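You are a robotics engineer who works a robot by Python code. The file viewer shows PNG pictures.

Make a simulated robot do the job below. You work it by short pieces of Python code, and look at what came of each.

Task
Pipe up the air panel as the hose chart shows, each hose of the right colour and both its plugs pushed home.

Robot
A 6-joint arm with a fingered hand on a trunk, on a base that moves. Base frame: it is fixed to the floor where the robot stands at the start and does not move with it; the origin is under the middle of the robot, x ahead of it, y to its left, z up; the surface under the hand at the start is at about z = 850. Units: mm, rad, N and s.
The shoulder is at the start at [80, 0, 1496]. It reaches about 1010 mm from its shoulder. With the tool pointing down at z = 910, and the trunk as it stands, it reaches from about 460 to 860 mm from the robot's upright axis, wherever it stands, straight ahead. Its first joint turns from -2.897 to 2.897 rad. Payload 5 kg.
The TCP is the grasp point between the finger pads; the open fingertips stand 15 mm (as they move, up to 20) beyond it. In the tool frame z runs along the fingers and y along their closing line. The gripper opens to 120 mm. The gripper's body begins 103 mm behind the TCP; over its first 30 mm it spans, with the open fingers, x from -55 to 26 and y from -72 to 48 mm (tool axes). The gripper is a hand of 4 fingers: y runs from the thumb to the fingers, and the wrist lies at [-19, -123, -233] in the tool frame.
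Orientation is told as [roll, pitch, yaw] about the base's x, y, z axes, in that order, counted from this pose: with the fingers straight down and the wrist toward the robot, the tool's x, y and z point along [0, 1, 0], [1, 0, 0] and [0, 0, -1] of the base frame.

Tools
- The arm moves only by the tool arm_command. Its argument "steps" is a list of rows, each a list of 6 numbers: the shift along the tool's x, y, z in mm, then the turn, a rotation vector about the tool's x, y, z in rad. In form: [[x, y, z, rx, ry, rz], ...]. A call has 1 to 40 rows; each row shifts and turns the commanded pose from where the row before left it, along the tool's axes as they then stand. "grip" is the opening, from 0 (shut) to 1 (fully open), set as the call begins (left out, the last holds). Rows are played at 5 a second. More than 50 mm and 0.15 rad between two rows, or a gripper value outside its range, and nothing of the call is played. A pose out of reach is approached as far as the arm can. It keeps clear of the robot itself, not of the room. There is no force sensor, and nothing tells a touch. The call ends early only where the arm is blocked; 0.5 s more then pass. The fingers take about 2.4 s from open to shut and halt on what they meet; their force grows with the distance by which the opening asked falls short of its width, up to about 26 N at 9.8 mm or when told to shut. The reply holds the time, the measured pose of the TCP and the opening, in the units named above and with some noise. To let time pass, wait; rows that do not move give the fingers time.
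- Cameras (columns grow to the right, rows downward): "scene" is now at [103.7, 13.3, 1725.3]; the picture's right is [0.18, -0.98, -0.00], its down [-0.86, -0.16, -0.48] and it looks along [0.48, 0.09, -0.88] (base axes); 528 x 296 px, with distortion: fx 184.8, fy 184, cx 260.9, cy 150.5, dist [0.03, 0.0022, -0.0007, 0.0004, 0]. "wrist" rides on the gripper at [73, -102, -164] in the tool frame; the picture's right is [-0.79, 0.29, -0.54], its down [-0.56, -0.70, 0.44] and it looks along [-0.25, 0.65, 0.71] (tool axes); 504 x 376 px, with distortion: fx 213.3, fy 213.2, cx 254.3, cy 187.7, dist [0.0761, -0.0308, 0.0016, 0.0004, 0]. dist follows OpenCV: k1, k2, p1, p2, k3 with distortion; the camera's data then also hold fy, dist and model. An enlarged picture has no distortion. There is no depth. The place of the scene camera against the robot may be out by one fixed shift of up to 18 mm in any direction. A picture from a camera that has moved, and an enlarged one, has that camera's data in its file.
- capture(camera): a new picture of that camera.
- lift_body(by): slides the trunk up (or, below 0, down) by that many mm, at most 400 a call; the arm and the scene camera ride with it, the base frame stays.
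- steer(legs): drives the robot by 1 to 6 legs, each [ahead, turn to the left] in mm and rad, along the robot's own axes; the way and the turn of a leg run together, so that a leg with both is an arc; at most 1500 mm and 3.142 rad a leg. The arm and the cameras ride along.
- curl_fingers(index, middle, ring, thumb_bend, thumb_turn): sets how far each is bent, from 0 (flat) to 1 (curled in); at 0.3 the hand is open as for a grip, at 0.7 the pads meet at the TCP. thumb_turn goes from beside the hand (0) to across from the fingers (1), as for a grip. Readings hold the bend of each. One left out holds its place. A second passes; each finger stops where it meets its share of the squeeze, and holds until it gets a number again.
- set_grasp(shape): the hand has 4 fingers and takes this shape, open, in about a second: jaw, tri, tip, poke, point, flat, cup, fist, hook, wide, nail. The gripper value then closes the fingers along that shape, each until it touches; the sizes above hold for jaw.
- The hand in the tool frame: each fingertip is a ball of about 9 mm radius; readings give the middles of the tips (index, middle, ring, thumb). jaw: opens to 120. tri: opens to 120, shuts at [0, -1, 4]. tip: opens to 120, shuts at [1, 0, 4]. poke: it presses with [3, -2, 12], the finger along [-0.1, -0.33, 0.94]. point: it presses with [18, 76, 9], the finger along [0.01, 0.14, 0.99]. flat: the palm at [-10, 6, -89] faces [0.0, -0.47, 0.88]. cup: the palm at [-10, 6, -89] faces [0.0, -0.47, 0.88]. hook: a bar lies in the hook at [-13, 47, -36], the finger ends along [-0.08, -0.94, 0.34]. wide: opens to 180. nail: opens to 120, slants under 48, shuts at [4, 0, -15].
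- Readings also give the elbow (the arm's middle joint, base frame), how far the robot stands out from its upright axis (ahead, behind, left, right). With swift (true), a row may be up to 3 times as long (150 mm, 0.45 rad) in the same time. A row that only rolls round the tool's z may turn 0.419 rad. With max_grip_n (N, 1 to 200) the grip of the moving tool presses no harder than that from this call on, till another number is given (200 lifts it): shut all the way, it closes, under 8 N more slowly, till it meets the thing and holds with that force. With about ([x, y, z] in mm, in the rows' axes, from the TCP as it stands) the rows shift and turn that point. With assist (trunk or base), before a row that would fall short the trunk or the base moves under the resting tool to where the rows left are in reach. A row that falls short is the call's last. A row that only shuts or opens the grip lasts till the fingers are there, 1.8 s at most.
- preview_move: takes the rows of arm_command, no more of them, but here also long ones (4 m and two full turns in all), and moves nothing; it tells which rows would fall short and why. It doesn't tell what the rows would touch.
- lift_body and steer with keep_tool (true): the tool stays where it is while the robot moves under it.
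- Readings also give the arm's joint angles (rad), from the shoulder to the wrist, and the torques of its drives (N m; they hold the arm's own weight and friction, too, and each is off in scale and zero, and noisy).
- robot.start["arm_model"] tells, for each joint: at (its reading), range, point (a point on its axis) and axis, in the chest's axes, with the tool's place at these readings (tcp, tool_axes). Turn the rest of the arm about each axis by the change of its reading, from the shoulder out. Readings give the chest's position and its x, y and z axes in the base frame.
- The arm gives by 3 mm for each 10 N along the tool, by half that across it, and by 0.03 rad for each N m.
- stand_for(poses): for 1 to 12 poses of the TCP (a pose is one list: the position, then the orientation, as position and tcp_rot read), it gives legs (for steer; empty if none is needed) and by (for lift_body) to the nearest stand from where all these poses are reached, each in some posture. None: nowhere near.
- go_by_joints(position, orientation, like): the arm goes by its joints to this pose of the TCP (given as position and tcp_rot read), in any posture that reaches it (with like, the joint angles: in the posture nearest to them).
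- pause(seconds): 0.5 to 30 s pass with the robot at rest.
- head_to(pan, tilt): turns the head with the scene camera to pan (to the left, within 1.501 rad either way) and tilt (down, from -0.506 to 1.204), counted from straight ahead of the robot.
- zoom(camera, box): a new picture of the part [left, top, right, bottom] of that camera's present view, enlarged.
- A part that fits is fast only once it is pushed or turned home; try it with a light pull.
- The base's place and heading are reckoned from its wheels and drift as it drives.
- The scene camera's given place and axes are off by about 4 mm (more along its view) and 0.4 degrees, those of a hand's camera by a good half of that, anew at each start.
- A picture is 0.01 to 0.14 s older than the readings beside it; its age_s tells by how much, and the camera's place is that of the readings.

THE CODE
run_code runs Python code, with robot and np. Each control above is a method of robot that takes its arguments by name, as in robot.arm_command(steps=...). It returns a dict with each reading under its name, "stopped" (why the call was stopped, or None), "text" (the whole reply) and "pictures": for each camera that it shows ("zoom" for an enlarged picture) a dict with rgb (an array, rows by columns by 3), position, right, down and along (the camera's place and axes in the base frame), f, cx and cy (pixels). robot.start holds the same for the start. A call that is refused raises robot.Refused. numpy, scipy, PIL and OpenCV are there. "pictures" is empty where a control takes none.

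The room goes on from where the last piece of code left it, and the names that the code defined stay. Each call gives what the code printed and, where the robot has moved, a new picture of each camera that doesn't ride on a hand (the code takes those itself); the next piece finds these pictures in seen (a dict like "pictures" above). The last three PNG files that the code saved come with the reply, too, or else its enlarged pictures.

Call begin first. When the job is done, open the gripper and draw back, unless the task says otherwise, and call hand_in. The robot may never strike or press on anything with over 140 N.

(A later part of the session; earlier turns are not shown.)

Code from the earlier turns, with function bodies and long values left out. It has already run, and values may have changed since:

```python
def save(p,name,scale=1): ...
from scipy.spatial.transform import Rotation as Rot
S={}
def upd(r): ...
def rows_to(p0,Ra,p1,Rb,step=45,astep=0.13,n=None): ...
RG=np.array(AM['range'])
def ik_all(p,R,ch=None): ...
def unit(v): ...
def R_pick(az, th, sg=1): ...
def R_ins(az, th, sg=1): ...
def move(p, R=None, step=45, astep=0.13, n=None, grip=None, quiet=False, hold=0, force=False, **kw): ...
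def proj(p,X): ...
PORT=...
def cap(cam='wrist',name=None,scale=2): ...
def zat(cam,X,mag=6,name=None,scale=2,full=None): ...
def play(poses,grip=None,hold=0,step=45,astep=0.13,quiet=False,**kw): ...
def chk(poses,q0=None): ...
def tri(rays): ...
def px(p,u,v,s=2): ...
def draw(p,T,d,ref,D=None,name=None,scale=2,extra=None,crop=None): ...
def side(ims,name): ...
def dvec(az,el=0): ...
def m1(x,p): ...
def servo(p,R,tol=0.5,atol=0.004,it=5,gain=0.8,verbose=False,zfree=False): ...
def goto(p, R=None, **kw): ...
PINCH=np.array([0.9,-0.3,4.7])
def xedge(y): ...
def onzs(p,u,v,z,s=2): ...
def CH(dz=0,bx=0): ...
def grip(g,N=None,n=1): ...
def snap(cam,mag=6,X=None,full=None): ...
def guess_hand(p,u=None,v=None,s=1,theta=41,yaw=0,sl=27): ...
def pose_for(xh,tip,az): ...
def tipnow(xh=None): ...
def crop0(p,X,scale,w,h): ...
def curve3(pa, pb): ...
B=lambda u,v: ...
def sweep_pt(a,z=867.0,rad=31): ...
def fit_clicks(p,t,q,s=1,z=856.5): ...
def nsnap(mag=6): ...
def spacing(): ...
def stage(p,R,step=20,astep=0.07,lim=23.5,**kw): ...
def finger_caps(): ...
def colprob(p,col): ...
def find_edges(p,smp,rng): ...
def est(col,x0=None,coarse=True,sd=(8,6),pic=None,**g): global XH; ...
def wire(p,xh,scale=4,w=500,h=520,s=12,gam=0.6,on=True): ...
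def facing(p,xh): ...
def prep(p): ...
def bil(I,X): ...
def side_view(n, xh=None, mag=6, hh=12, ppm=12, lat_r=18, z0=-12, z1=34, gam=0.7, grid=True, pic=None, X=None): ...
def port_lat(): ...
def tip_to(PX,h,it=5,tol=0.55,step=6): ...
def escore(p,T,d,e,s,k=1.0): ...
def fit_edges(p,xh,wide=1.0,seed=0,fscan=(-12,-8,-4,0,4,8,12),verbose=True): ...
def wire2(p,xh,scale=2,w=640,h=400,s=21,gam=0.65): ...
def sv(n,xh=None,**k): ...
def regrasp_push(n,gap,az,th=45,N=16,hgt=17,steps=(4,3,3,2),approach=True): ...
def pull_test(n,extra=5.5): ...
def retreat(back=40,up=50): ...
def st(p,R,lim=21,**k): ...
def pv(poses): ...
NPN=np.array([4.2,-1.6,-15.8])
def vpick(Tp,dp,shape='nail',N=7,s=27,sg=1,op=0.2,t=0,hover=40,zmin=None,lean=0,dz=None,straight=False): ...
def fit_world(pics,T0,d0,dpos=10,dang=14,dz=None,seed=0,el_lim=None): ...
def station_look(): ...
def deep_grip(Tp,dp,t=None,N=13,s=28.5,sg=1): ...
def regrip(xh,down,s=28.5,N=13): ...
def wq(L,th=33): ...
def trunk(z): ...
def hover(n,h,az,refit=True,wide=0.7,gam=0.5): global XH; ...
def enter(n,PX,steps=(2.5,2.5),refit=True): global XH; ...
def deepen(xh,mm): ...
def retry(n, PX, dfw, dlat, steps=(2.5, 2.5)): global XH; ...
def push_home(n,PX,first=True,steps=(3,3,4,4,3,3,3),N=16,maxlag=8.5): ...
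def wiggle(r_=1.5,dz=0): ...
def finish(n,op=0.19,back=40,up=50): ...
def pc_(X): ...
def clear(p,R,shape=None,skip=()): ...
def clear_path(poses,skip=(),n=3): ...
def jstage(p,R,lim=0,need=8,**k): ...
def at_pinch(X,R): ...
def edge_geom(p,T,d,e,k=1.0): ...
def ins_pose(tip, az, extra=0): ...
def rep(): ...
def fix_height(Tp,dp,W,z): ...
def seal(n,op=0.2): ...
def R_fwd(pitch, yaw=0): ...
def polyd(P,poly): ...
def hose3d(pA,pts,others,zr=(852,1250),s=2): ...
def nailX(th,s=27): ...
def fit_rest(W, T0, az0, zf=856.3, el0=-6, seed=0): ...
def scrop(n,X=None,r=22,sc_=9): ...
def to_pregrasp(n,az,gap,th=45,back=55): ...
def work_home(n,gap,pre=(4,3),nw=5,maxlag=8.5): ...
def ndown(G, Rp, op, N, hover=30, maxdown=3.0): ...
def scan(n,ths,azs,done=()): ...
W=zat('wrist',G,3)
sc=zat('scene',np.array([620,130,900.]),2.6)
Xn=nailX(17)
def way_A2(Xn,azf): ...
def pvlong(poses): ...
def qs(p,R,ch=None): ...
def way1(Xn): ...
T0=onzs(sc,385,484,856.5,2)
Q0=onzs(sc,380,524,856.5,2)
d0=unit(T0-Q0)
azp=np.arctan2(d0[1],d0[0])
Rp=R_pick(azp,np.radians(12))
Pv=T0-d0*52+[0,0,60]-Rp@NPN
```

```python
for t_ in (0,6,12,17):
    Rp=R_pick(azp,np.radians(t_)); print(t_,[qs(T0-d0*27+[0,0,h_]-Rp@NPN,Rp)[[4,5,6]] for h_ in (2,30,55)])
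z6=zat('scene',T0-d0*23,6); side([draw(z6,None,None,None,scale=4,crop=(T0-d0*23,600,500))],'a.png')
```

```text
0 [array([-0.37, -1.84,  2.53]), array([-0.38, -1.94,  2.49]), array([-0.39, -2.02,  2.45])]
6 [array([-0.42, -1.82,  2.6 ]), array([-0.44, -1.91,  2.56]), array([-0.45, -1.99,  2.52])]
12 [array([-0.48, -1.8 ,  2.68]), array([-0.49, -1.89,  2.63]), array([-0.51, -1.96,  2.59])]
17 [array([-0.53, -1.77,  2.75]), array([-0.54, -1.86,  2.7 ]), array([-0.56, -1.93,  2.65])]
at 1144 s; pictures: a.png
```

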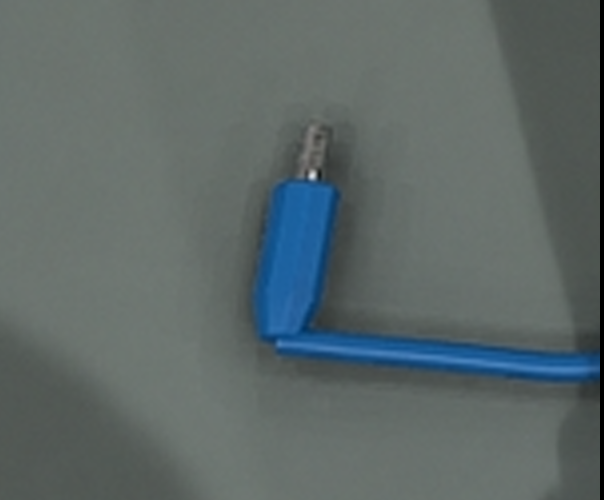

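```python
T0=T0+d0*5
Rp=R_pick(azp,np.radians(17)); Pv=T0-d0*48+[0,0,42]-Rp@NPN; print(qs(Pv,Rp))
jstage(Pv,Rp); move(S['pc'],hold=1,quiet=True)
W=zat('wrist',T0-d0*23,3.5); save(W,'a.png',2)
```

```text
[-1.02  0.27  0.    1.19 -0.54 -1.92  2.7 ]
jpath n 28 low 869 tcp box [410. 229. 882.] [561. 298. 896.] hand xmax 625 margin 0.09
clearance (26.2, 'table', 1)
at [415.4 283.8 884.1] spacing 41.0
at 1150 s; pictures: scene, a.png
```

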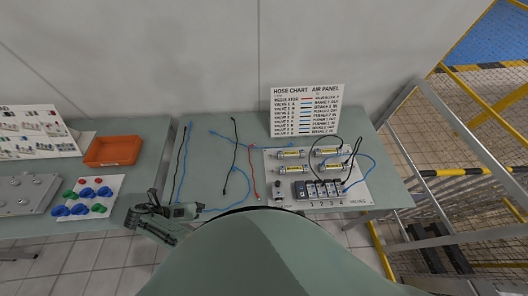

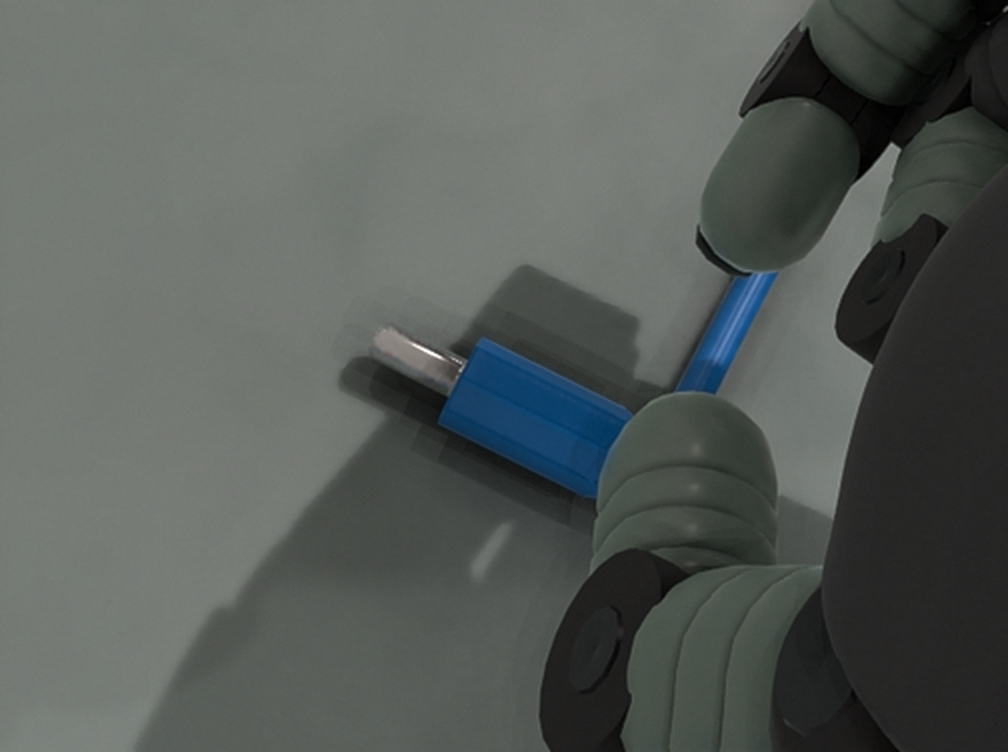

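```python
def npick(Tp,dp,t=15,s=26,N=8,lean=-3.5,press=5.0,op=0.18,z=856.5,hover=25):
    grip(op,N,0); Rp=R_pick(np.arctan2(dp[1],dp[0]),np.radians(t))@Rot.from_rotvec([np.radians(lean),0,0]).as_matrix()
    G=Tp-dp*s; G[2]=z+2; Pg=G-Rp@NPN; c=clear(Pg,Rp,skip=('table',) if z<858 else ('table','panel'))
    if c[0][0]<1 or not pv([(Pg+[0,0,hover],Rp),(Pg,Rp)]): print(c); raise RuntimeError('room')
    goto(Pg+[0,0,hover],Rp,step=20,quiet=True); goto(Pg+[0,0,13],Rp,step=10,hold=1,quiet=True); servo(Pg+[0,0,13],Rp,tol=1.0,atol=.015,it=3)
    goto(Pg+[0,0,7],Rp,step=6,hold=1,quiet=True); l0=S['p'][2]-S['pc'][2]
    for i in range(8):
        move(S['pc']+[0,0,-2],hold=1,quiet=True)
        if S['p'][2]-S['pc'][2]-l0>press or S['p'][2]<Pg[2]-1.5: break
    print('down',S['p']-Pg,'lag %.1f (free %.1f)'%(S['p'][2]-S['pc'][2],l0),'tips z',(S['p']+np.array(S['r']['fingertips'])@S['R'].T)[[0,3],2])
    grip(0,N,2); print('spacing %.1f'%spacing())
    move(S['pc']+[0,0,4],hold=2,quiet=True); move(S['pc']+[0,0,22],step=7,hold=1,quiet=True); print('lifted, spacing %.1f'%spacing())
    H=nsnap(); x=fit_edges(H,guess_hand(H,theta=t-np.degrees(np.arcsin(dp[2])),sl=s)); return x,H
Tp,dp=fit_clicks(W,(373,337),(660,472),2)
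XH,H=npick(Tp,dp,t=16,s=25.5); side([wire2(H,XH,1.8,560,400,gam=0.8)],'a.png')
```

```text
len 47.0 tip [454.469 279.991 856.5  ] az -7.4 moved 0.3
grip 0.18 w 22.1 [4.5, 20.2, -13.6] [3.1, -20.7, -16.8]
servo left [-0.668 -1.007 -0.823] [ 0.002 -0.004 -0.005] its 2
down [-0.432  0.507  2.423] lag 7.5 (free 1.0) tips z [859.891 860.776]
grip 0 w 9.2 [6.4, 10.2, -15.0] [4.3, -17.6, -18.5]
spacing 28.1
lifted, spacing 29.6
tip [28.5 -6.1 -3.4] th,yaw,roll [16.8 -5.7 -5.9] facing 6.1 s 27.1 off [-1.4 -0.5  4.5] k -0.8 | alt 57.9@6.1 57.9@6.2 57.9@6.1 57.8@6.0 57.5@5.9 56.4@6.1
at 1162 s; pictures: scene, a.png
```

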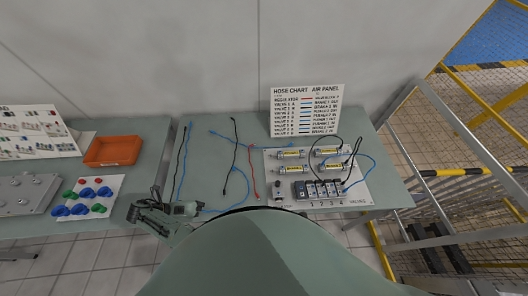

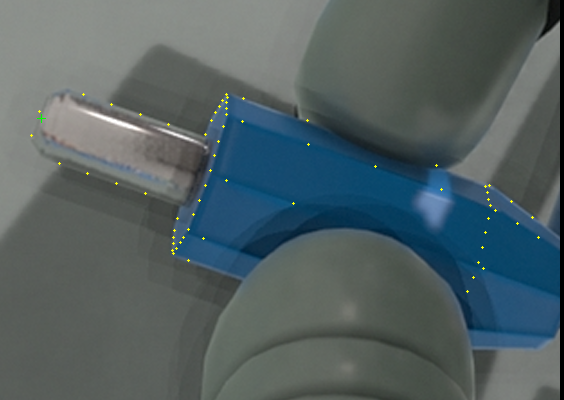

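```python
Wy=way1(XH)
jstage(np.array([470,300,930.]),R_pick(np.radians(50),np.radians(8)),lim=25)
jstage(*pose_for(XH,[520,310,990],np.radians(-55)),lim=25)
H=nsnap(); X1=fit_edges(H,XH,wide=0.7); side([wire2(H,X1,1.8,560,400,gam=0.8)],'a.png'); sc=zat('scene',np.array([600,150,900.]),2.6); save(sc,'b.png',2)
```

```text
jpath n 13 low 850 tcp box [429. 283. 863.] [470. 304. 930.] hand xmax 504 margin 0.16
clearance (16.7, 'table', 4)
at [472.6 299.9 931. ] spacing 29.6
jpath n 22 low 917 tcp box [473. 285. 931.] [ 529.  303. 1017.] hand xmax 548 margin 0.44
clearance (81.2, 'table', 4)
at [ 532.7  302.5 1016.3] spacing 28.0
tip [29.9 -7.4 -5.6] th,yaw,roll [14.6 -7.  -9.2] facing 8.5 s 27.4 off [-0.9 -0.4  3.3] k -3.1 | alt 75.3@8.5 75.3@8.7 75.3@8.5 74.8@8.6 74.7@8.8 74.5@8.9
at 1170 s; pictures: scene, a.png, b.png
```

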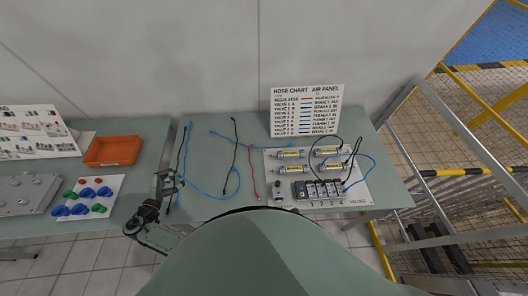

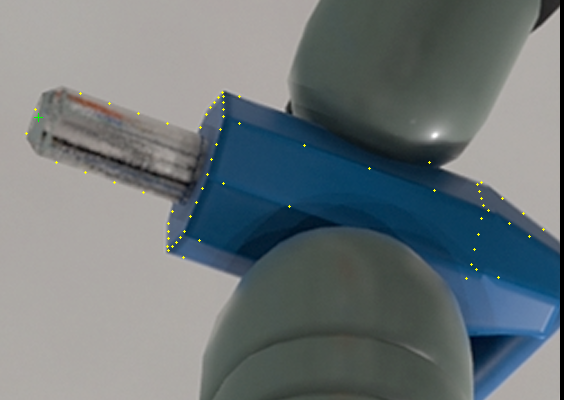

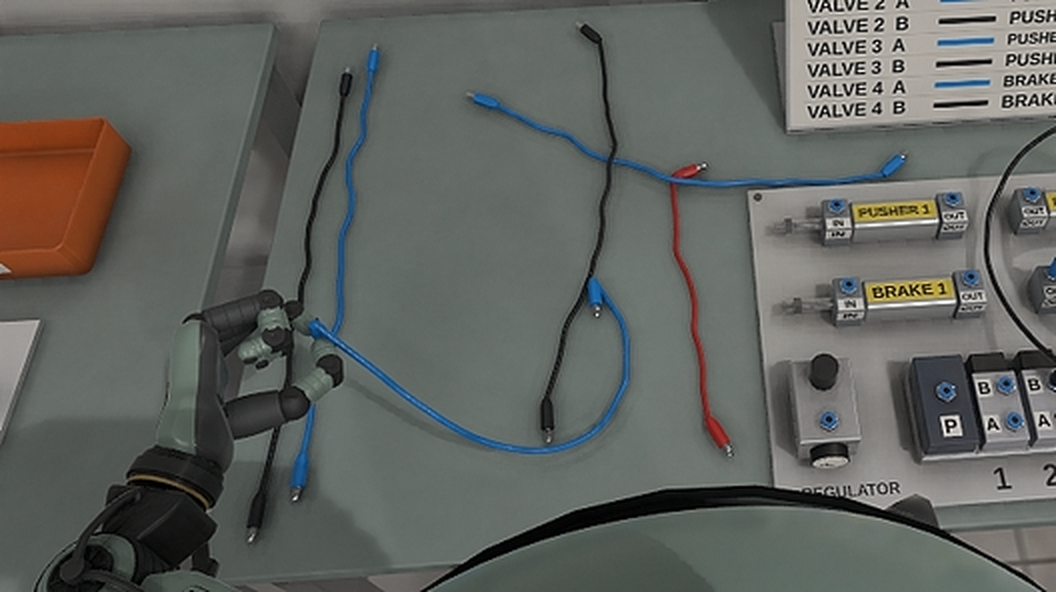

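```python
XH=X1; Wy=[pose_for(XH,P_,np.radians(a_)) for P_,a_ in (([520,300,1190],-55),([510,200,1240],-65),([520,70,1255],-75),([545,-100,1215],-90))]
if not pvlong(Wy): raise RuntimeError('reach')
play(Wy[:1],step=30,quiet=True); print(S['p'],spacing()); s1=zat('scene',np.array([600,150,1000.]),2)
if spacing()>25.5: play(Wy[1:],step=30,quiet=True); print(S['p'],spacing())
s2=zat('scene',np.array([600,50,1000.]),2); side([s1['rgb'],s2['rgb']],'a.png'); w=cap('wrist'); save(w,'b.png',2)
```

```text
7 ok
[ 533.   291.7 1219.6] 25.885517186256877
[ 552.9 -114.1 1244.6] 24.602845363900496
at 1177 s; pictures: scene, a.png, b.png
```

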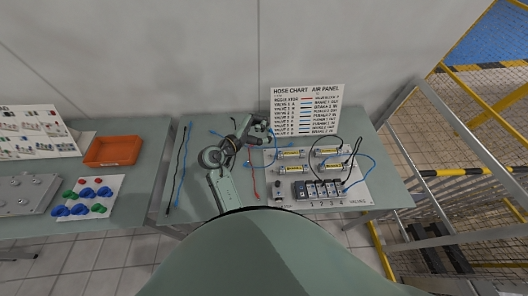

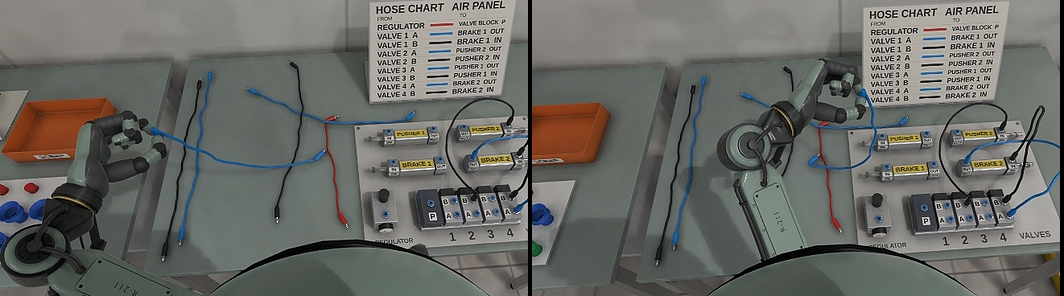

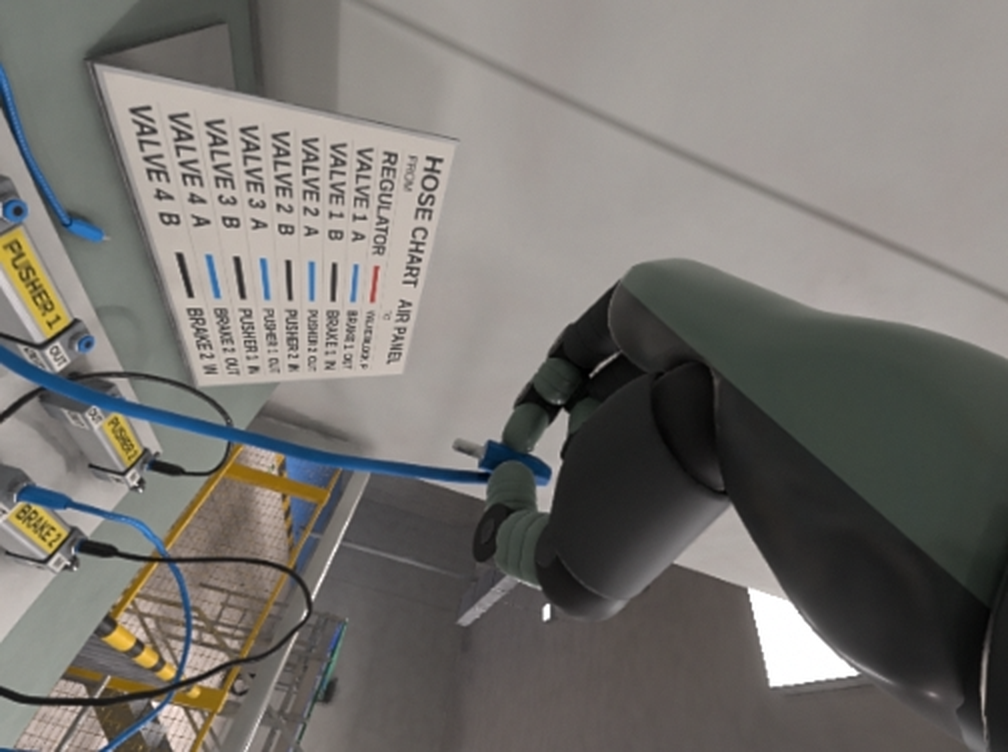

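```python
Wp=[at_pinch([600,-20,1170],R_pick(np.radians(85),np.radians(-20))),at_pinch([670,170,990],R_pick(np.radians(75),np.radians(5))),at_pinch([712,290,890],R_pick(np.radians(70),np.radians(8))),at_pinch([714,295,868],R_pick(np.radians(70),np.radians(8)))]
print(chk(Wp)[0],clear_path(Wp[:3]))
if not pvlong(Wp): raise RuntimeError('reach')
play(Wp,step=45,astep=0.14,quiet=True); print(S['p'],spacing(),S['p']+S['R']@NPN)
sc=zat('scene',np.array([620,130,900.]),2.6); save(sc,'b.png',2)
```

```text
0.27469567317226273 (28.6, 'table', 1)
9 ok
[719.7 292.2 852.4] 25.37912528043471 [718.876 294.524 868.641]
at 1182 s; pictures: scene, b.png
```

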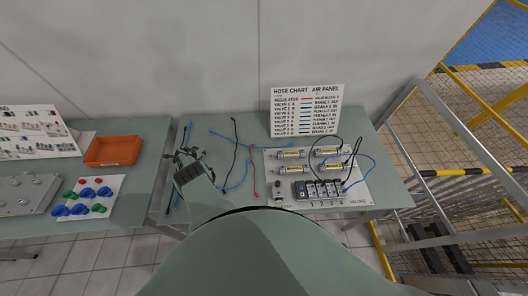

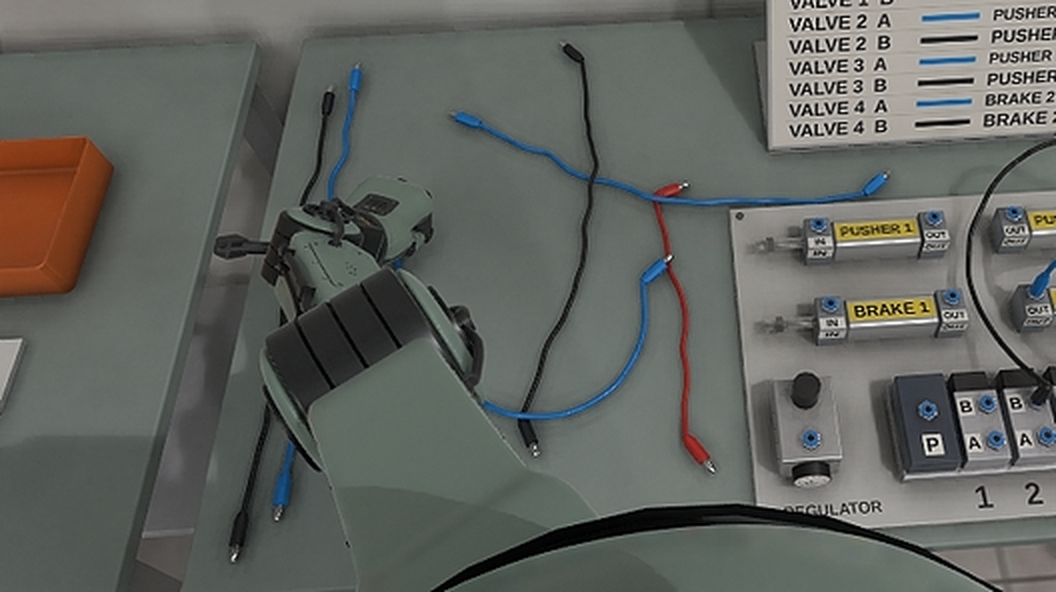

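```python
ys=325
Wp=[at_pinch([690,295,885],R_pick(np.radians(80),np.radians(8))),at_pinch([520,310,890],R_pick(np.radians(120),np.radians(8))),at_pinch([400,320,885],R_pick(np.radians(150),np.radians(8))),at_pinch([xedge(ys)-38,ys+8,872],R_pick(np.radians(155),np.radians(8))),at_pinch([xedge(ys)-38,ys+8,862],R_pick(np.radians(155),np.radians(8)))]
print(chk(Wp)[0],clear_path(Wp[:3]))
if not pvlong(Wp): raise RuntimeError('reach')
play(Wp,step=30,astep=0.12,quiet=True); print(S['p'],spacing(),S['p']+S['R']@NPN)
sc=zat('scene',np.array([560,200,900.]),2.6); save(sc,'b.png',2); w=cap('wrist'); save(w,'a.png',2)
```

```text
-1.2699592017225132 (15.3, 'table', 1)
7 ok
[325.2 336.1 849. ] 24.768326548234946 [322.772 335.393 865.231]
at 1186 s; pictures: scene, b.png, a.png
```

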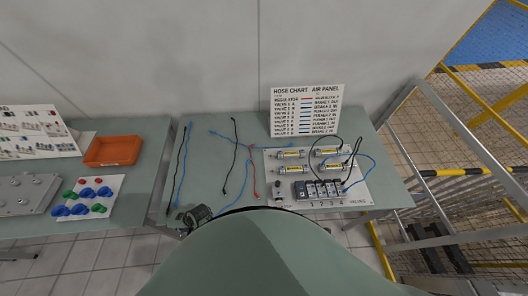

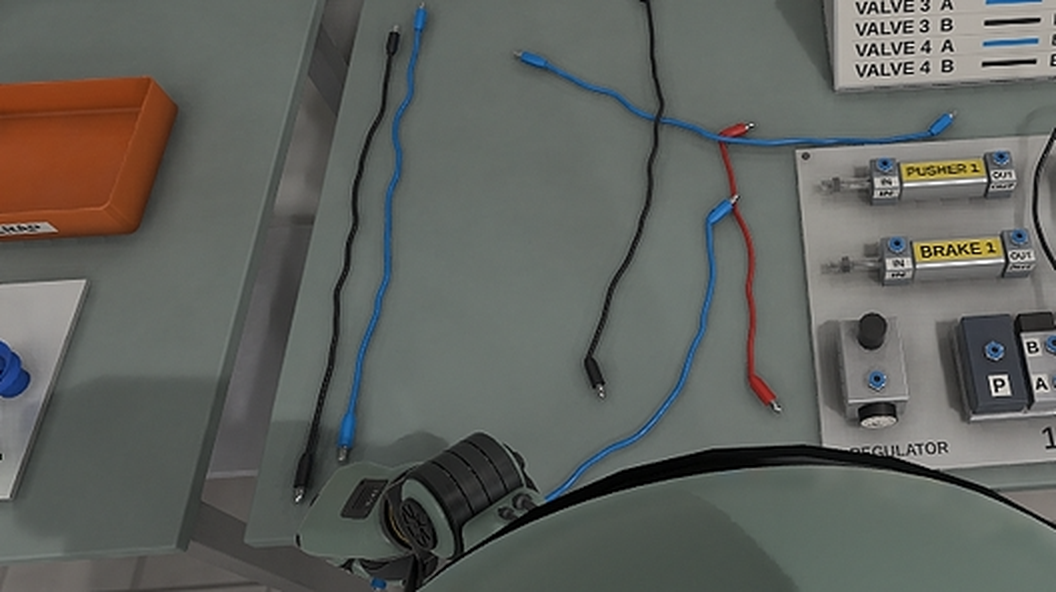

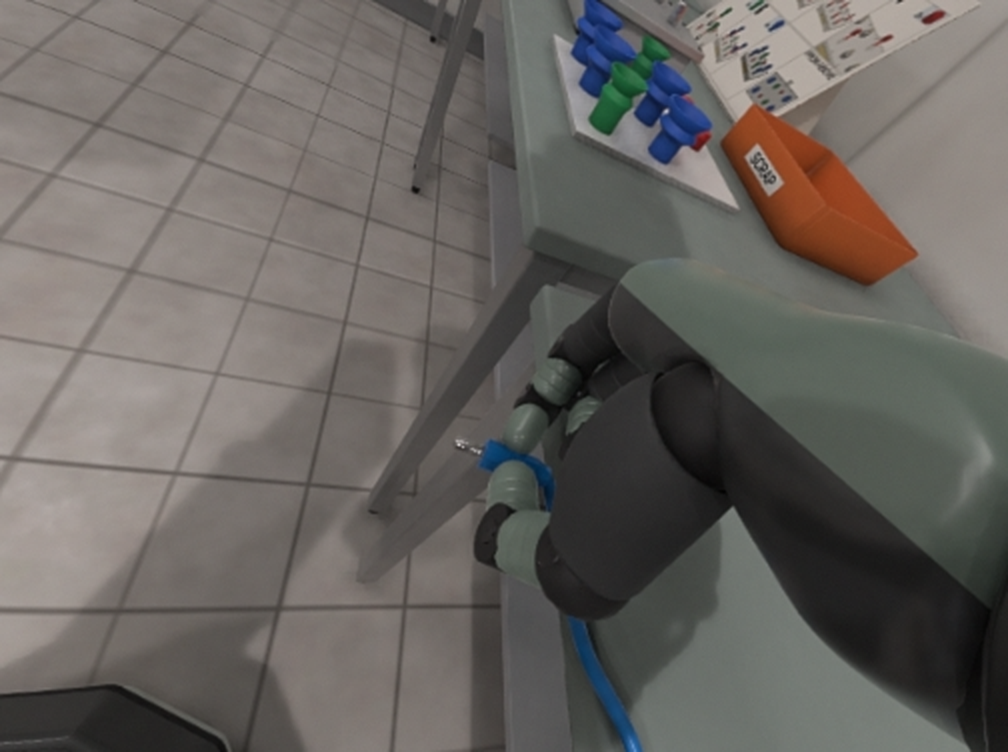

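```python
Rs=R_pick(np.radians(138),np.radians(8))
Wp=[at_pinch([325,400,868],Rs),at_pinch([322,412,866],Rs),at_pinch([328,404,861],Rs)]
if not pvlong(Wp): raise RuntimeError('reach')
play(Wp,step=15,astep=0.08,hold=1,quiet=True); print(S['p'],spacing(),S['p']+S['R']@NPN)
sc=zat('scene',np.array([520,250,880.]),2.8); save(sc,'b.png',2); w=cap('wrist'); save(w,'a.png',2)
```

```text
3 ok
[335.6 406.1 850.8] 24.768326548234946 [333.162 406.157 867.045]
at 1188 s; pictures: scene, b.png, a.png
```

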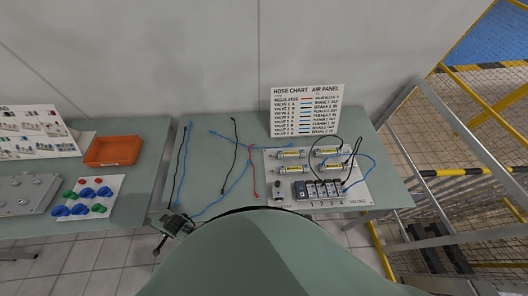

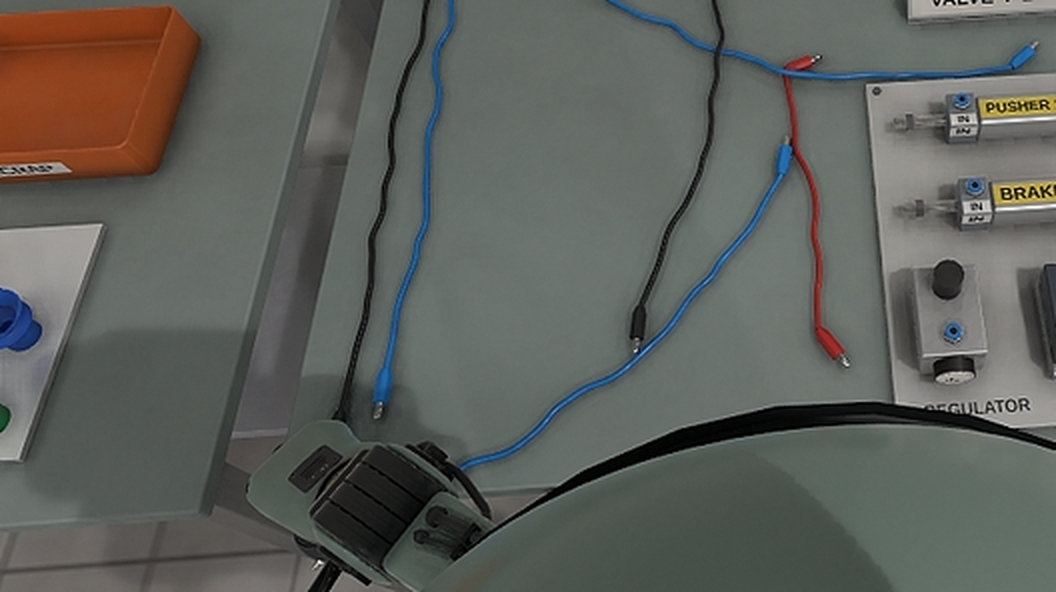

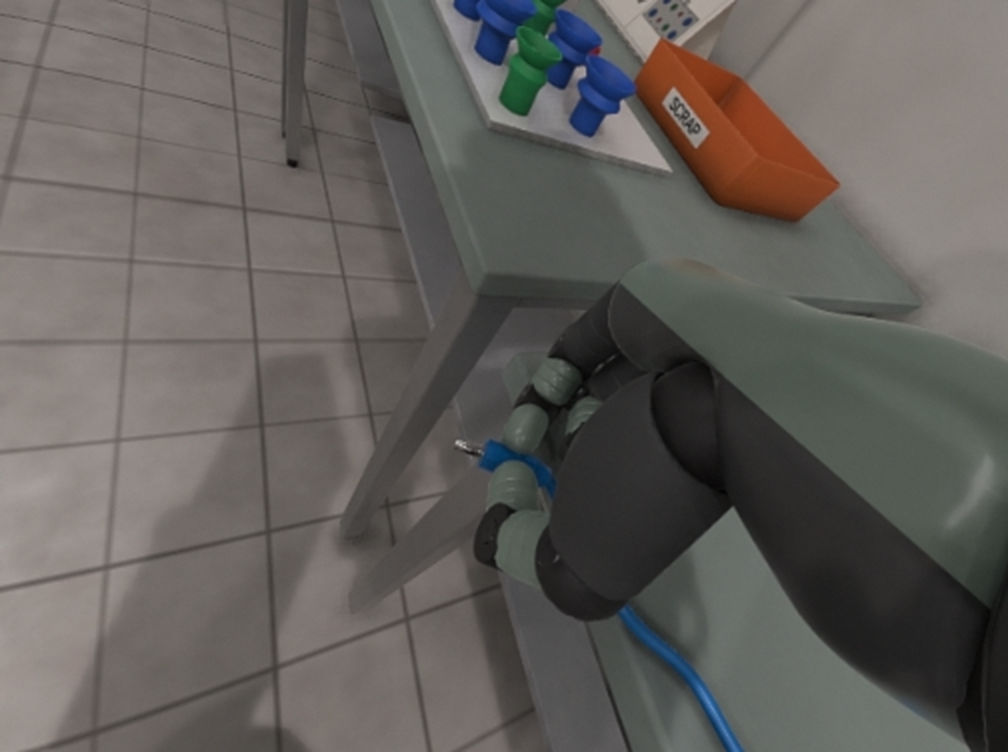

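```python
move(S['pc']+[3,0,-9],step=4,hold=1,quiet=True); rep()
Xr=S['p']+S['R']@NPN-dvec(np.radians(138))*19
grip(0.2,None,1); w=zat('wrist',Xr+[0,0,-15],2.5); save(w,'a.png',2); sc=zat('scene',np.array([520,250,880.]),2.8); save(sc,'b.png',2)
```

```text
[337.1 405.3 838.5] lag [1.828 0.369 1.754] [6.2, 8.7, -13.8] [3.1, -15.8, -15.7] 10.16 10.27
grip 0.2 w 24.0 [4.3, 21.8, -13.2] [3.0, -22.7, -15.9]
at 1191 s; pictures: scene, a.png, b.png
```

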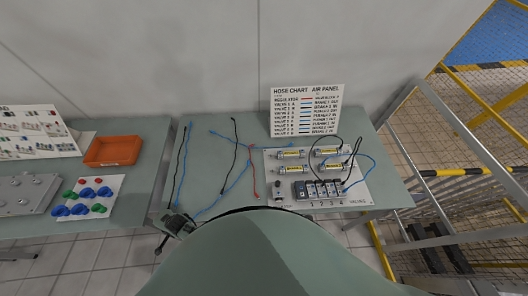

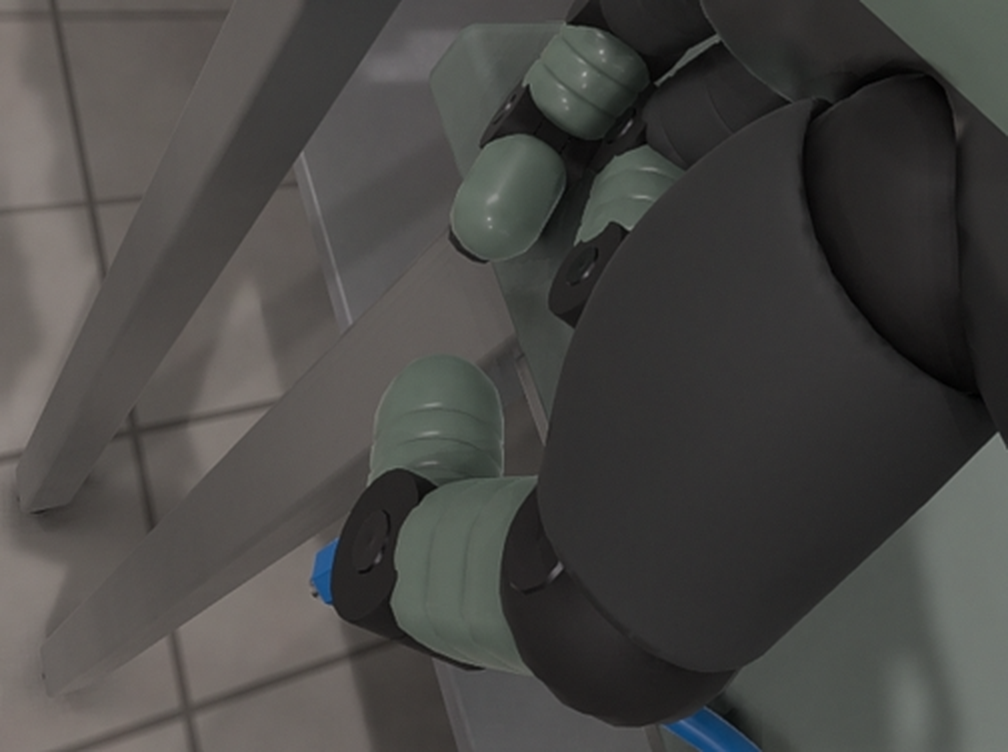

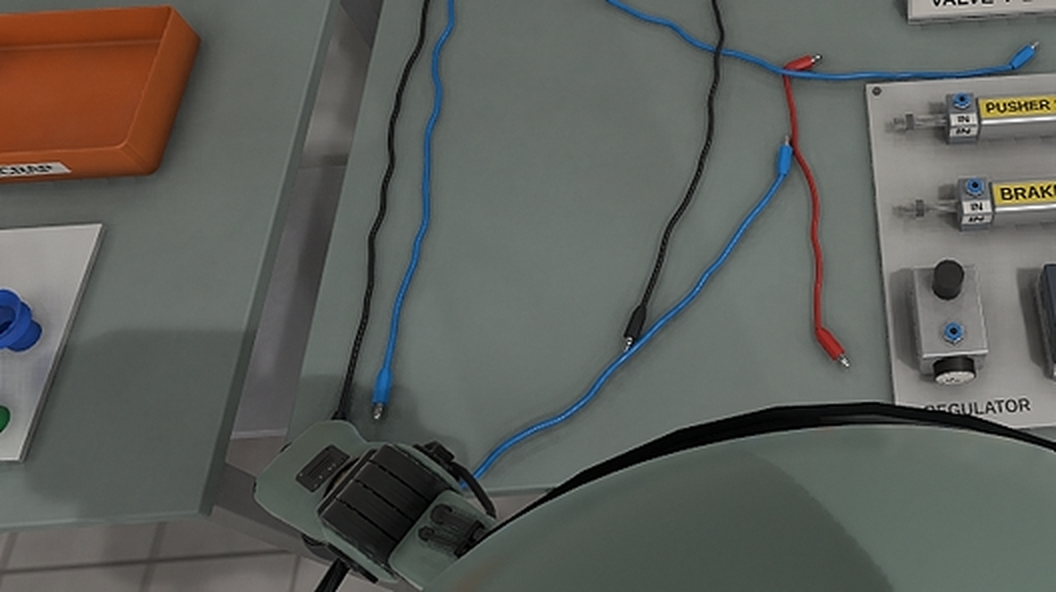

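```python
move(S['pc']+[0,0,45],step=10,quiet=True); move(S['pc']+[0,0,25],step=15,quiet=True)
upd(robot.set_grasp(shape='tip')); grip(0.24,13,0)
Xr=np.array([322,372,835.]); Wa=snap('wrist',3,Xr)
Rv=R_ins(np.radians(-35),np.radians(60)); Pv=Xr-Rv[:,2]*60+[0,0,18]; print(qs(Pv,Rv))
if not pvlong([(Pv,Rv),(Xr-Rv@PINCH,Rv)]): raise RuntimeError('reach')
move(Pv,Rv,step=15,astep=0.08,hold=1,quiet=True); Wb=snap('wrist',3,Xr); side([Wa['rgb'],Wb['rgb']],'a.png')
```

```text
grip 0.24 w 30.1 [0.5, 22.5, 5.5] [-0.2, -26.2, 3.1]
[-1.38 -0.07  0.    1.66 -0.72 -1.19  0.38]
3 ok
at 1199 s; pictures: scene, a.png
```

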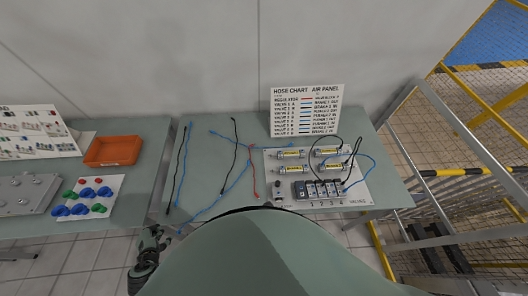

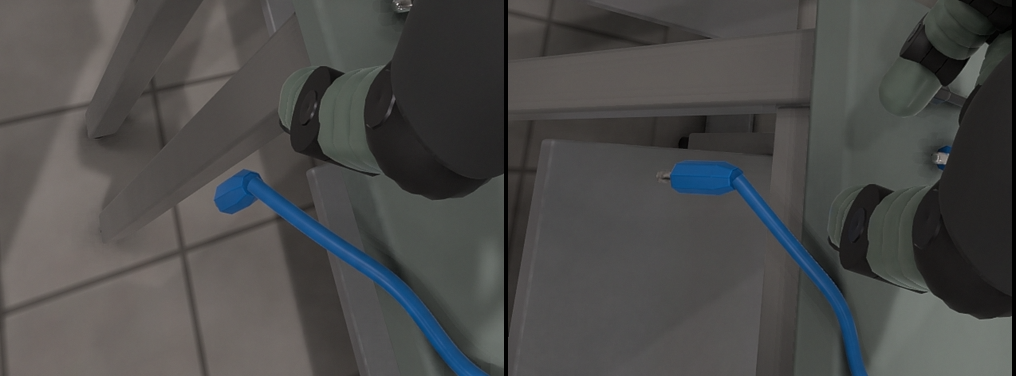

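```python
Xr,res=tri([px(Wa,251,181,1),px(Wb,231,177,1)]); print(Xr,res)
Xh,res=tri([px(Wa,390,282,1),px(Wb,335,305,1)]); print('hose',Xh,res,np.degrees(np.arctan2(*(Xh-Xr)[[1,0]])))
Tp,dp,ims=fit_world([Wa,Wb],Xr+[0,0,-46],dvec(0,np.radians(-89)),dpos=5,dang=5); side(ims,'a.png'); print(Tp-dp*46,xedge(Xr[1]))
```

```text
[329.396 376.486 818.286] [0.06, 0.06]
hose [352.245 327.698 855.407] [0.8, 0.8] -64.90487125779146
T [329.883 376.113 768.078] az 174.6 el -88.2 score 162.3 shift [0.8 0. ]
[331.31  375.979 814.056] 360.9308968618263
at 1199 s; pictures: a.png
```

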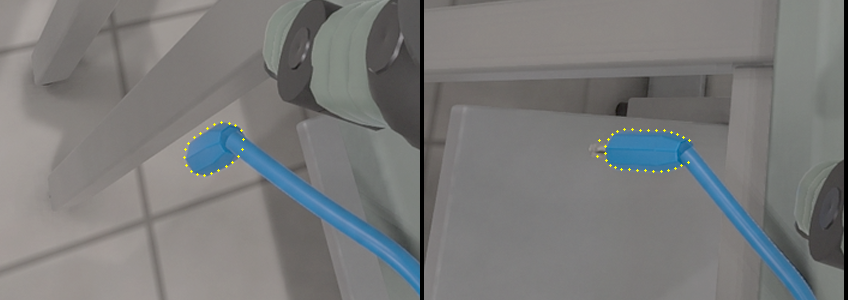

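```python
PM=np.array([1.0,-0.3,4.2]); G=Tp-dp*28
for a_ in (-5,-15,-25):
    for th_ in (45,52):
        Rg=R_ins(np.radians(a_),np.radians(th_)); print(a_,th_,clear(G-Rg@PM,Rg)[0],qs(G-Rg@PM,Rg))
Rg=R_ins(np.radians(-18),np.radians(48)); Pg=G-Rg@PM; Pa=Pg-Rg[:,2]*32
if not pvlong([(Pa,Rg),(Pg,Rg)]) or clear_path([(Pa,Rg),(Pg,Rg)])[0]<4: raise RuntimeError('room')
goto(Pa,Rg,step=15,astep=0.07,hold=1,quiet=True); servo(Pa,Rg,tol=1.0,atol=.015,it=2)
Wc=snap('wrist',4,G); T2,d2,ims=fit_world([Wb,Wc],Tp,dp,dpos=4,dang=4); side(ims,'a.png'); print(T2-Tp)
```

```text
-5 45 (26.0, 'table', 3) [-1.25 -0.13  0.    1.3  -1.05 -0.5   0.28]
-5 52 (20.9, 'table', 6) [-1.17 -0.14  0.    1.36 -0.69 -0.46 -0.03]
-15 45 (22.4, 'table', 6) [-1.34 -0.08  0.    1.24 -1.11 -0.7   0.48]
-15 52 (15.2, 'table', 6) [-1.26 -0.1   0.    1.32 -0.88 -0.64  0.3 ]
-25 45 (16.7, 'table', 6) [-1.39 -0.    0.    1.16 -1.12 -0.89  0.61]
-25 52 (10.0, 'table', 6) [-1.32 -0.04  0.    1.26 -0.96 -0.82  0.5 ]
2 ok
servo left [-0.386 -1.128 -0.364] [ 0.004 -0.004  0.005] its 1
T [330.782 375.998 769.012] az 178.8 el -89.2 score 184.1 shift [ 0.5 -0.3]
[ 0.899 -0.115  0.934]
at 1202 s; pictures: scene, a.png
```

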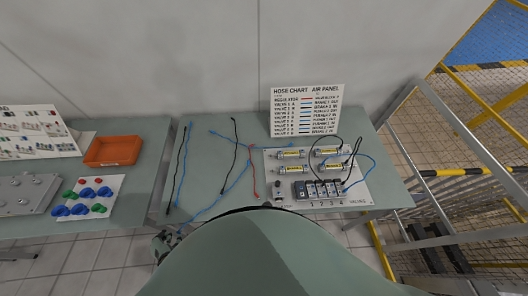

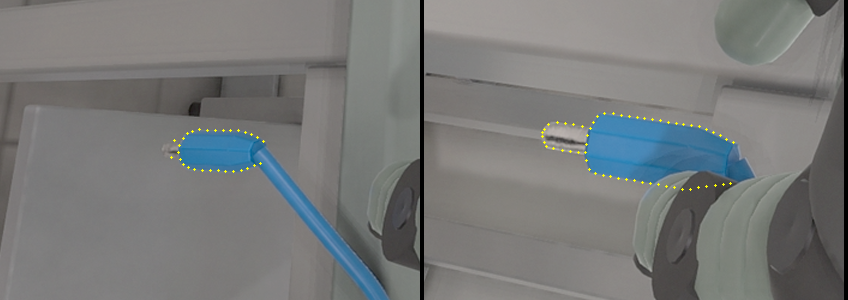

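```python
G=T2-d2*28; Pg=G-Rg@PM
goto(Pg,Rg,step=8,hold=1,quiet=True); servo(Pg,Rg,tol=1.0,atol=.02,it=2)
grip(0,13,2); print('spacing %.1f'%spacing())
move(S['pc']+[-5,0,20],step=10,hold=1,quiet=True)
H=nsnap(); XH=fit_edges(H,guess_hand(H,theta=48,sl=28)); side([wire2(H,XH,1.8,560,400,gam=0.8)],'a.png'); rep()
```

```text
servo left [-1.118 -0.286  2.3  ] [0.007 0.004 0.003] its 1
grip 0 w 7.9 [2.1, 9.6, 4.2] [0.3, -12.3, 3.4]
spacing 22.0
tip [22.1 -3.9 13.8] th,yaw,roll [ 45.3  -5.9 -23.7] facing -19.0 s 22.0 off [ 5.6 -0.3 -5.6] k -1.9 | alt 44.7@-19.0 44.6@-18.7 44.2@-19.7 43.5@-17.4 40.9@-15.4 33.8@-28.0
[324.1 376.9 819.1] lag [2.665 1.51  1.826] [2.1, 9.6, 4.2] [0.3, -12.3, 3.4] 8.86 9.18
at 1209 s; pictures: scene, a.png
```

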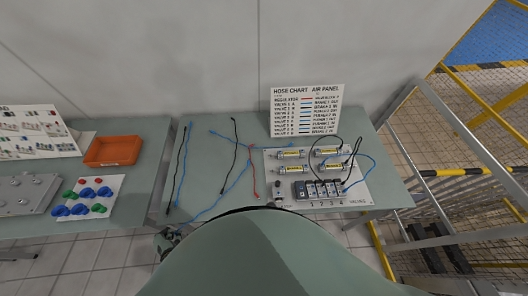

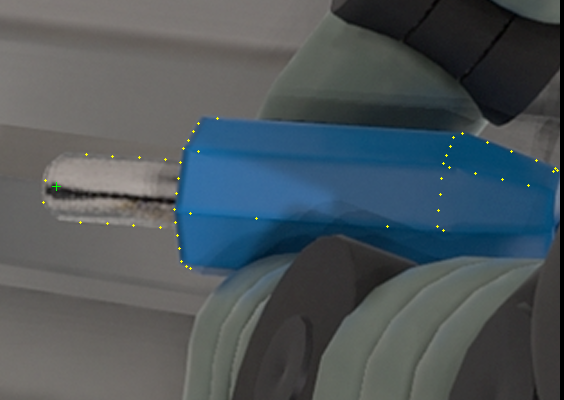

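```python
move(S['pc']+[5,0,-20],step=10,hold=1,quiet=True); print(tipnow(),tipnow(deepen(XH,3.5))[0],T2)
grip(0.24,None,1); move(S['pc'],hold=4,quiet=True)
Wd=snap('wrist',6,G); T3,d3,ims=fit_world([Wd],T2,d2,dpos=8,dang=4)
Sx=snap('scene',6,G); a_=draw(Sx,T2,d2,np.array([1.,0,0]),scale=4,crop=(G,400,400))
side(ims+[a_],'a.png'); print(T3-T2, S['R'].T@(T3-d3*28-S['p']))
```

```text
(array([320.922, 375.813, 774.824]), array([-0.072, -0.09 , -0.993])) [323.949 376.511 773.211] [330.782 375.998 769.012]
grip 0.24 w 30.4 [0.8, 24.5, 4.8] [0.3, -24.8, 3.1]
T [324.726 370.983 765.198] az -0.4 el -86.3 score 31.7 shift []
[-6.057 -5.014 -3.814] [ 7.288 -8.053  2.425]
at 1214 s; pictures: scene, a.png
```

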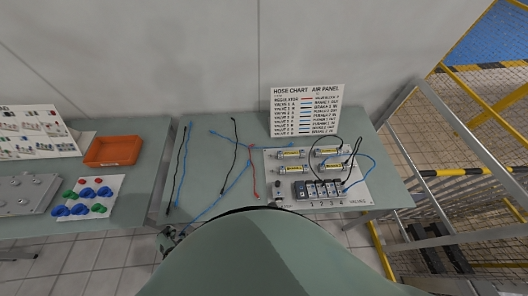

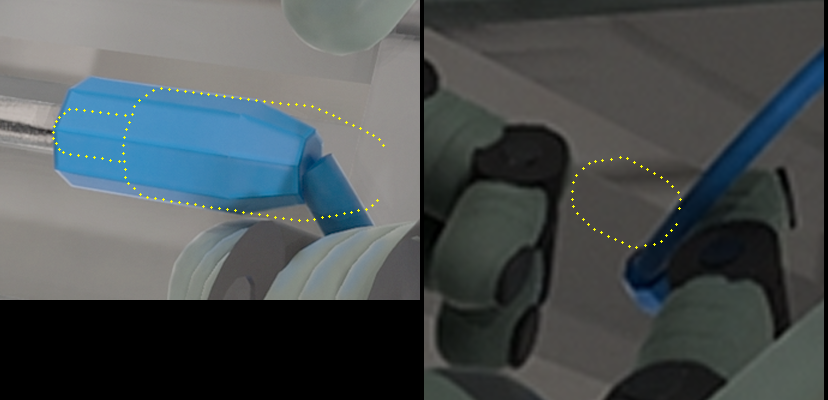

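```python
def uncrop(p,X,u,v,scale,w_,h_):
    c=proj(p,X)[0]*scale; return ((u+int(c[0])-w_//2)/scale,(v+int(c[1])-h_//2)/scale)
We=snap('wrist',4,G+[-8,-8,-8]); Se=snap('scene',6,G); save(We,'a.png',2); save(Se,'b.png',2); print(S['p'],S['r']['fingertips'])
for k in (0,3): print(proj(Se,S['p']+S['R']@np.array(S['r']['fingertips'][k]))[0]*2)
```

```text
[329.  377.5 799.8] [[0.8, 24.5, 4.8], [-11.4, -4.0, -56.4], [-32.8, -7.8, -65.3], [0.3, -24.8, 3.1]]
[469.109 286.171]
[577.426 309.844]
at 1214 s; pictures: a.png, b.png
```

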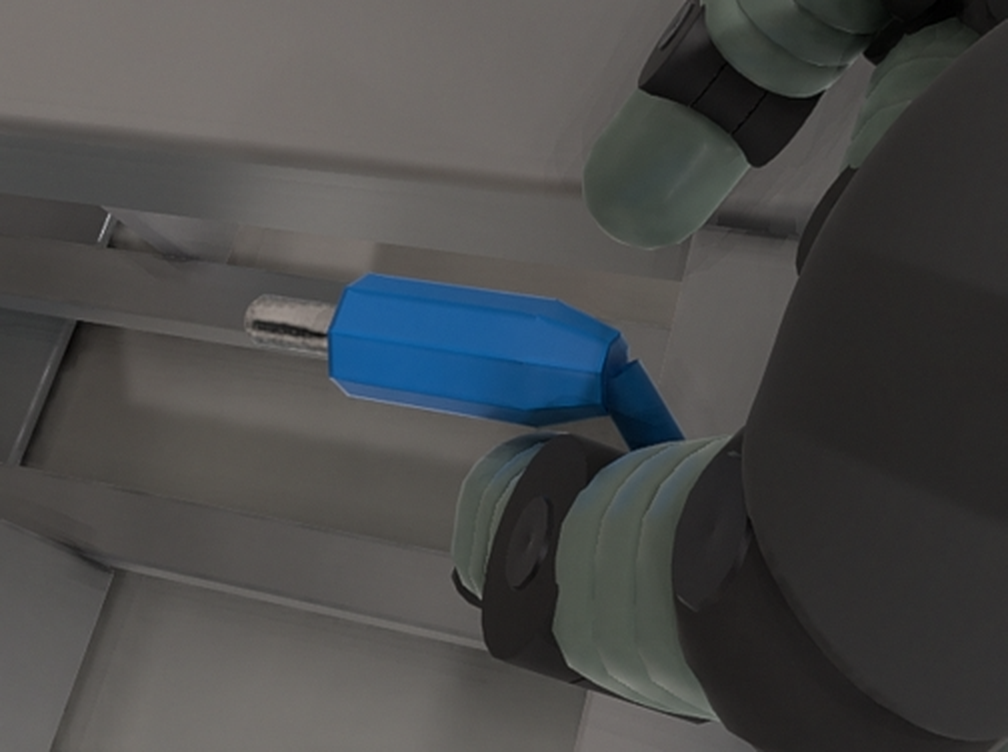

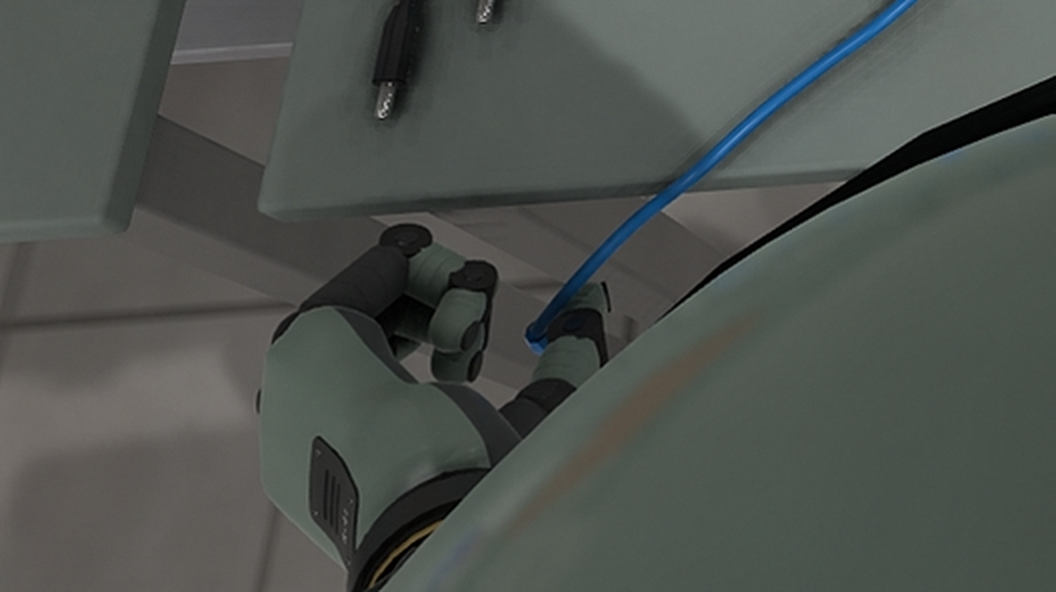

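```python
Xr,res=tri([px(We,620,378,2),px(Se,522,346,2)]); print(Xr,res)
T3,d3,ims=fit_world([We],Xr+[0,0,-46],dvec(0,np.radians(-89)),dpos=9,dang=4); side(ims,'a.png')
for T_ in (Xr+[0,0,-46],T3): print(T_,'in tool',S['R'].T@(T_+[0,0,28]-S['p']),'rel pinch',T_+[0,0,28]-S['p']-S['R']@PM)
```

```text
[310.078 369.301 808.428] [1.57, 1.57]
T [317.286 369.949 758.006] az -176.1 el -88.9 score 113.0 shift []
[310.078 369.301 762.428] in tool [ 17.741 -13.669  -3.394] rel pinch [-20.806  -7.241  -5.596]
[317.286 369.949 758.006] in tool [ 15.8   -10.772   4.338] rel pinch [-13.598  -6.593 -10.018]
at 1214 s; pictures: a.png
```

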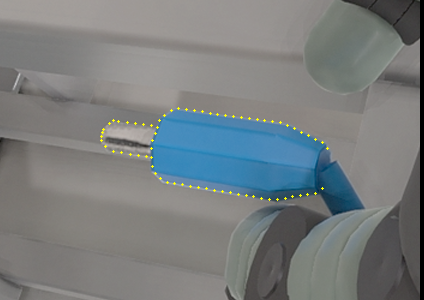

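```python
Te=0.7*T3+0.3*(Xr+[0,0,-46]); G=Te+[0,0,28]; Pg=G-Rg@PM
if not pvlong([(Pg,Rg),(Pg-[15,0,5],Rg)]): raise RuntimeError('reach')
goto(Pg,Rg,step=5,hold=5,quiet=True)
We=snap('wrist',4,G); T3,d3,ims=fit_world([We],Te,dvec(0,np.radians(-89)),dpos=12,dang=5)
Se=snap('scene',6,G); a_=draw(Se,None,None,None,scale=3,crop=(G,420,360),extra=[S['p']+S['R']@np.array(S['r']['fingertips'][k]) for k in (0,3)]+[T3+[0,0,46]])
side(ims+[a_],'a.png'); print('in tool',S['R'].T@(T3+[0,0,28]-S['p']),'rel pinch',T3+[0,0,28]-S['p']-S['R']@PM)
```

```text
2 ok
T [317.228 362.456 746.838] az 174.5 el -88.6 score 79.2 shift []
in tool [ 7.035 -7.059 15.44 ] rel pinch [  0.769  -7.412 -12.367]
at 1217 s; pictures: scene, a.png
```

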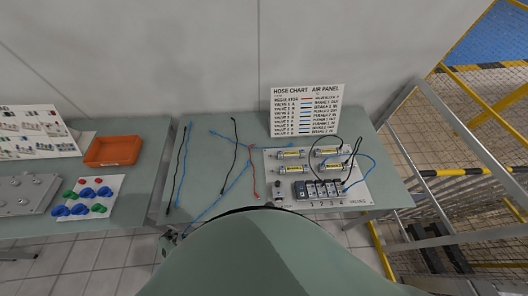

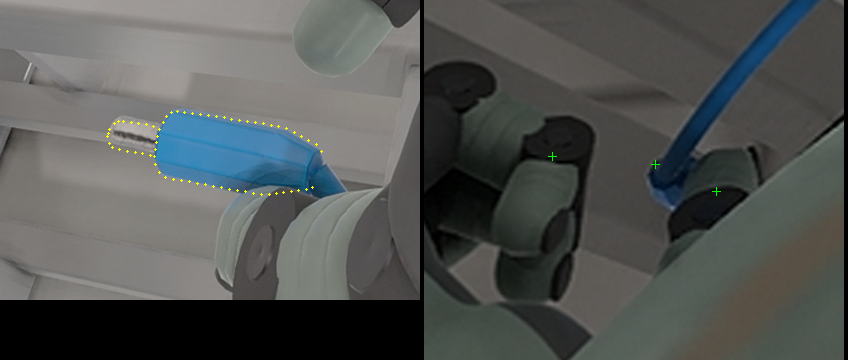

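```python
Rg=R_ins(np.radians(-35),np.radians(48)); G=T3+[0,0,28]; Pg=G-Rg@PM-Rg[:,2]*14
print(clear_path([(Pg,Rg)]),clear(G-Rg@PM-[0,0,10],Rg))
if not pvlong([(Pg,Rg),(Pg-[15,0,25],Rg)]): raise RuntimeError('reach')
grip(0.38,None,0); goto(Pg,Rg,step=5,astep=0.05,hold=8,quiet=True)
We=snap('wrist',3,G); Se=snap('scene',4,G+[60,-60,60]); side([draw(We,T3,d3,np.array([1.,0,0]),scale=1.2),Se['rgb']],'a.png')
```

```text
(27.1, 'table', 6) [(19.0, 'table', 6), (423.9, 'panel', 4), (455.1, 'reg', 3)]
2 ok
grip 0.38 w 43.1 [-0.3, 31.2, 5.5] [-0.3, -32.6, 3.9]
at 1221 s; pictures: scene, a.png
```

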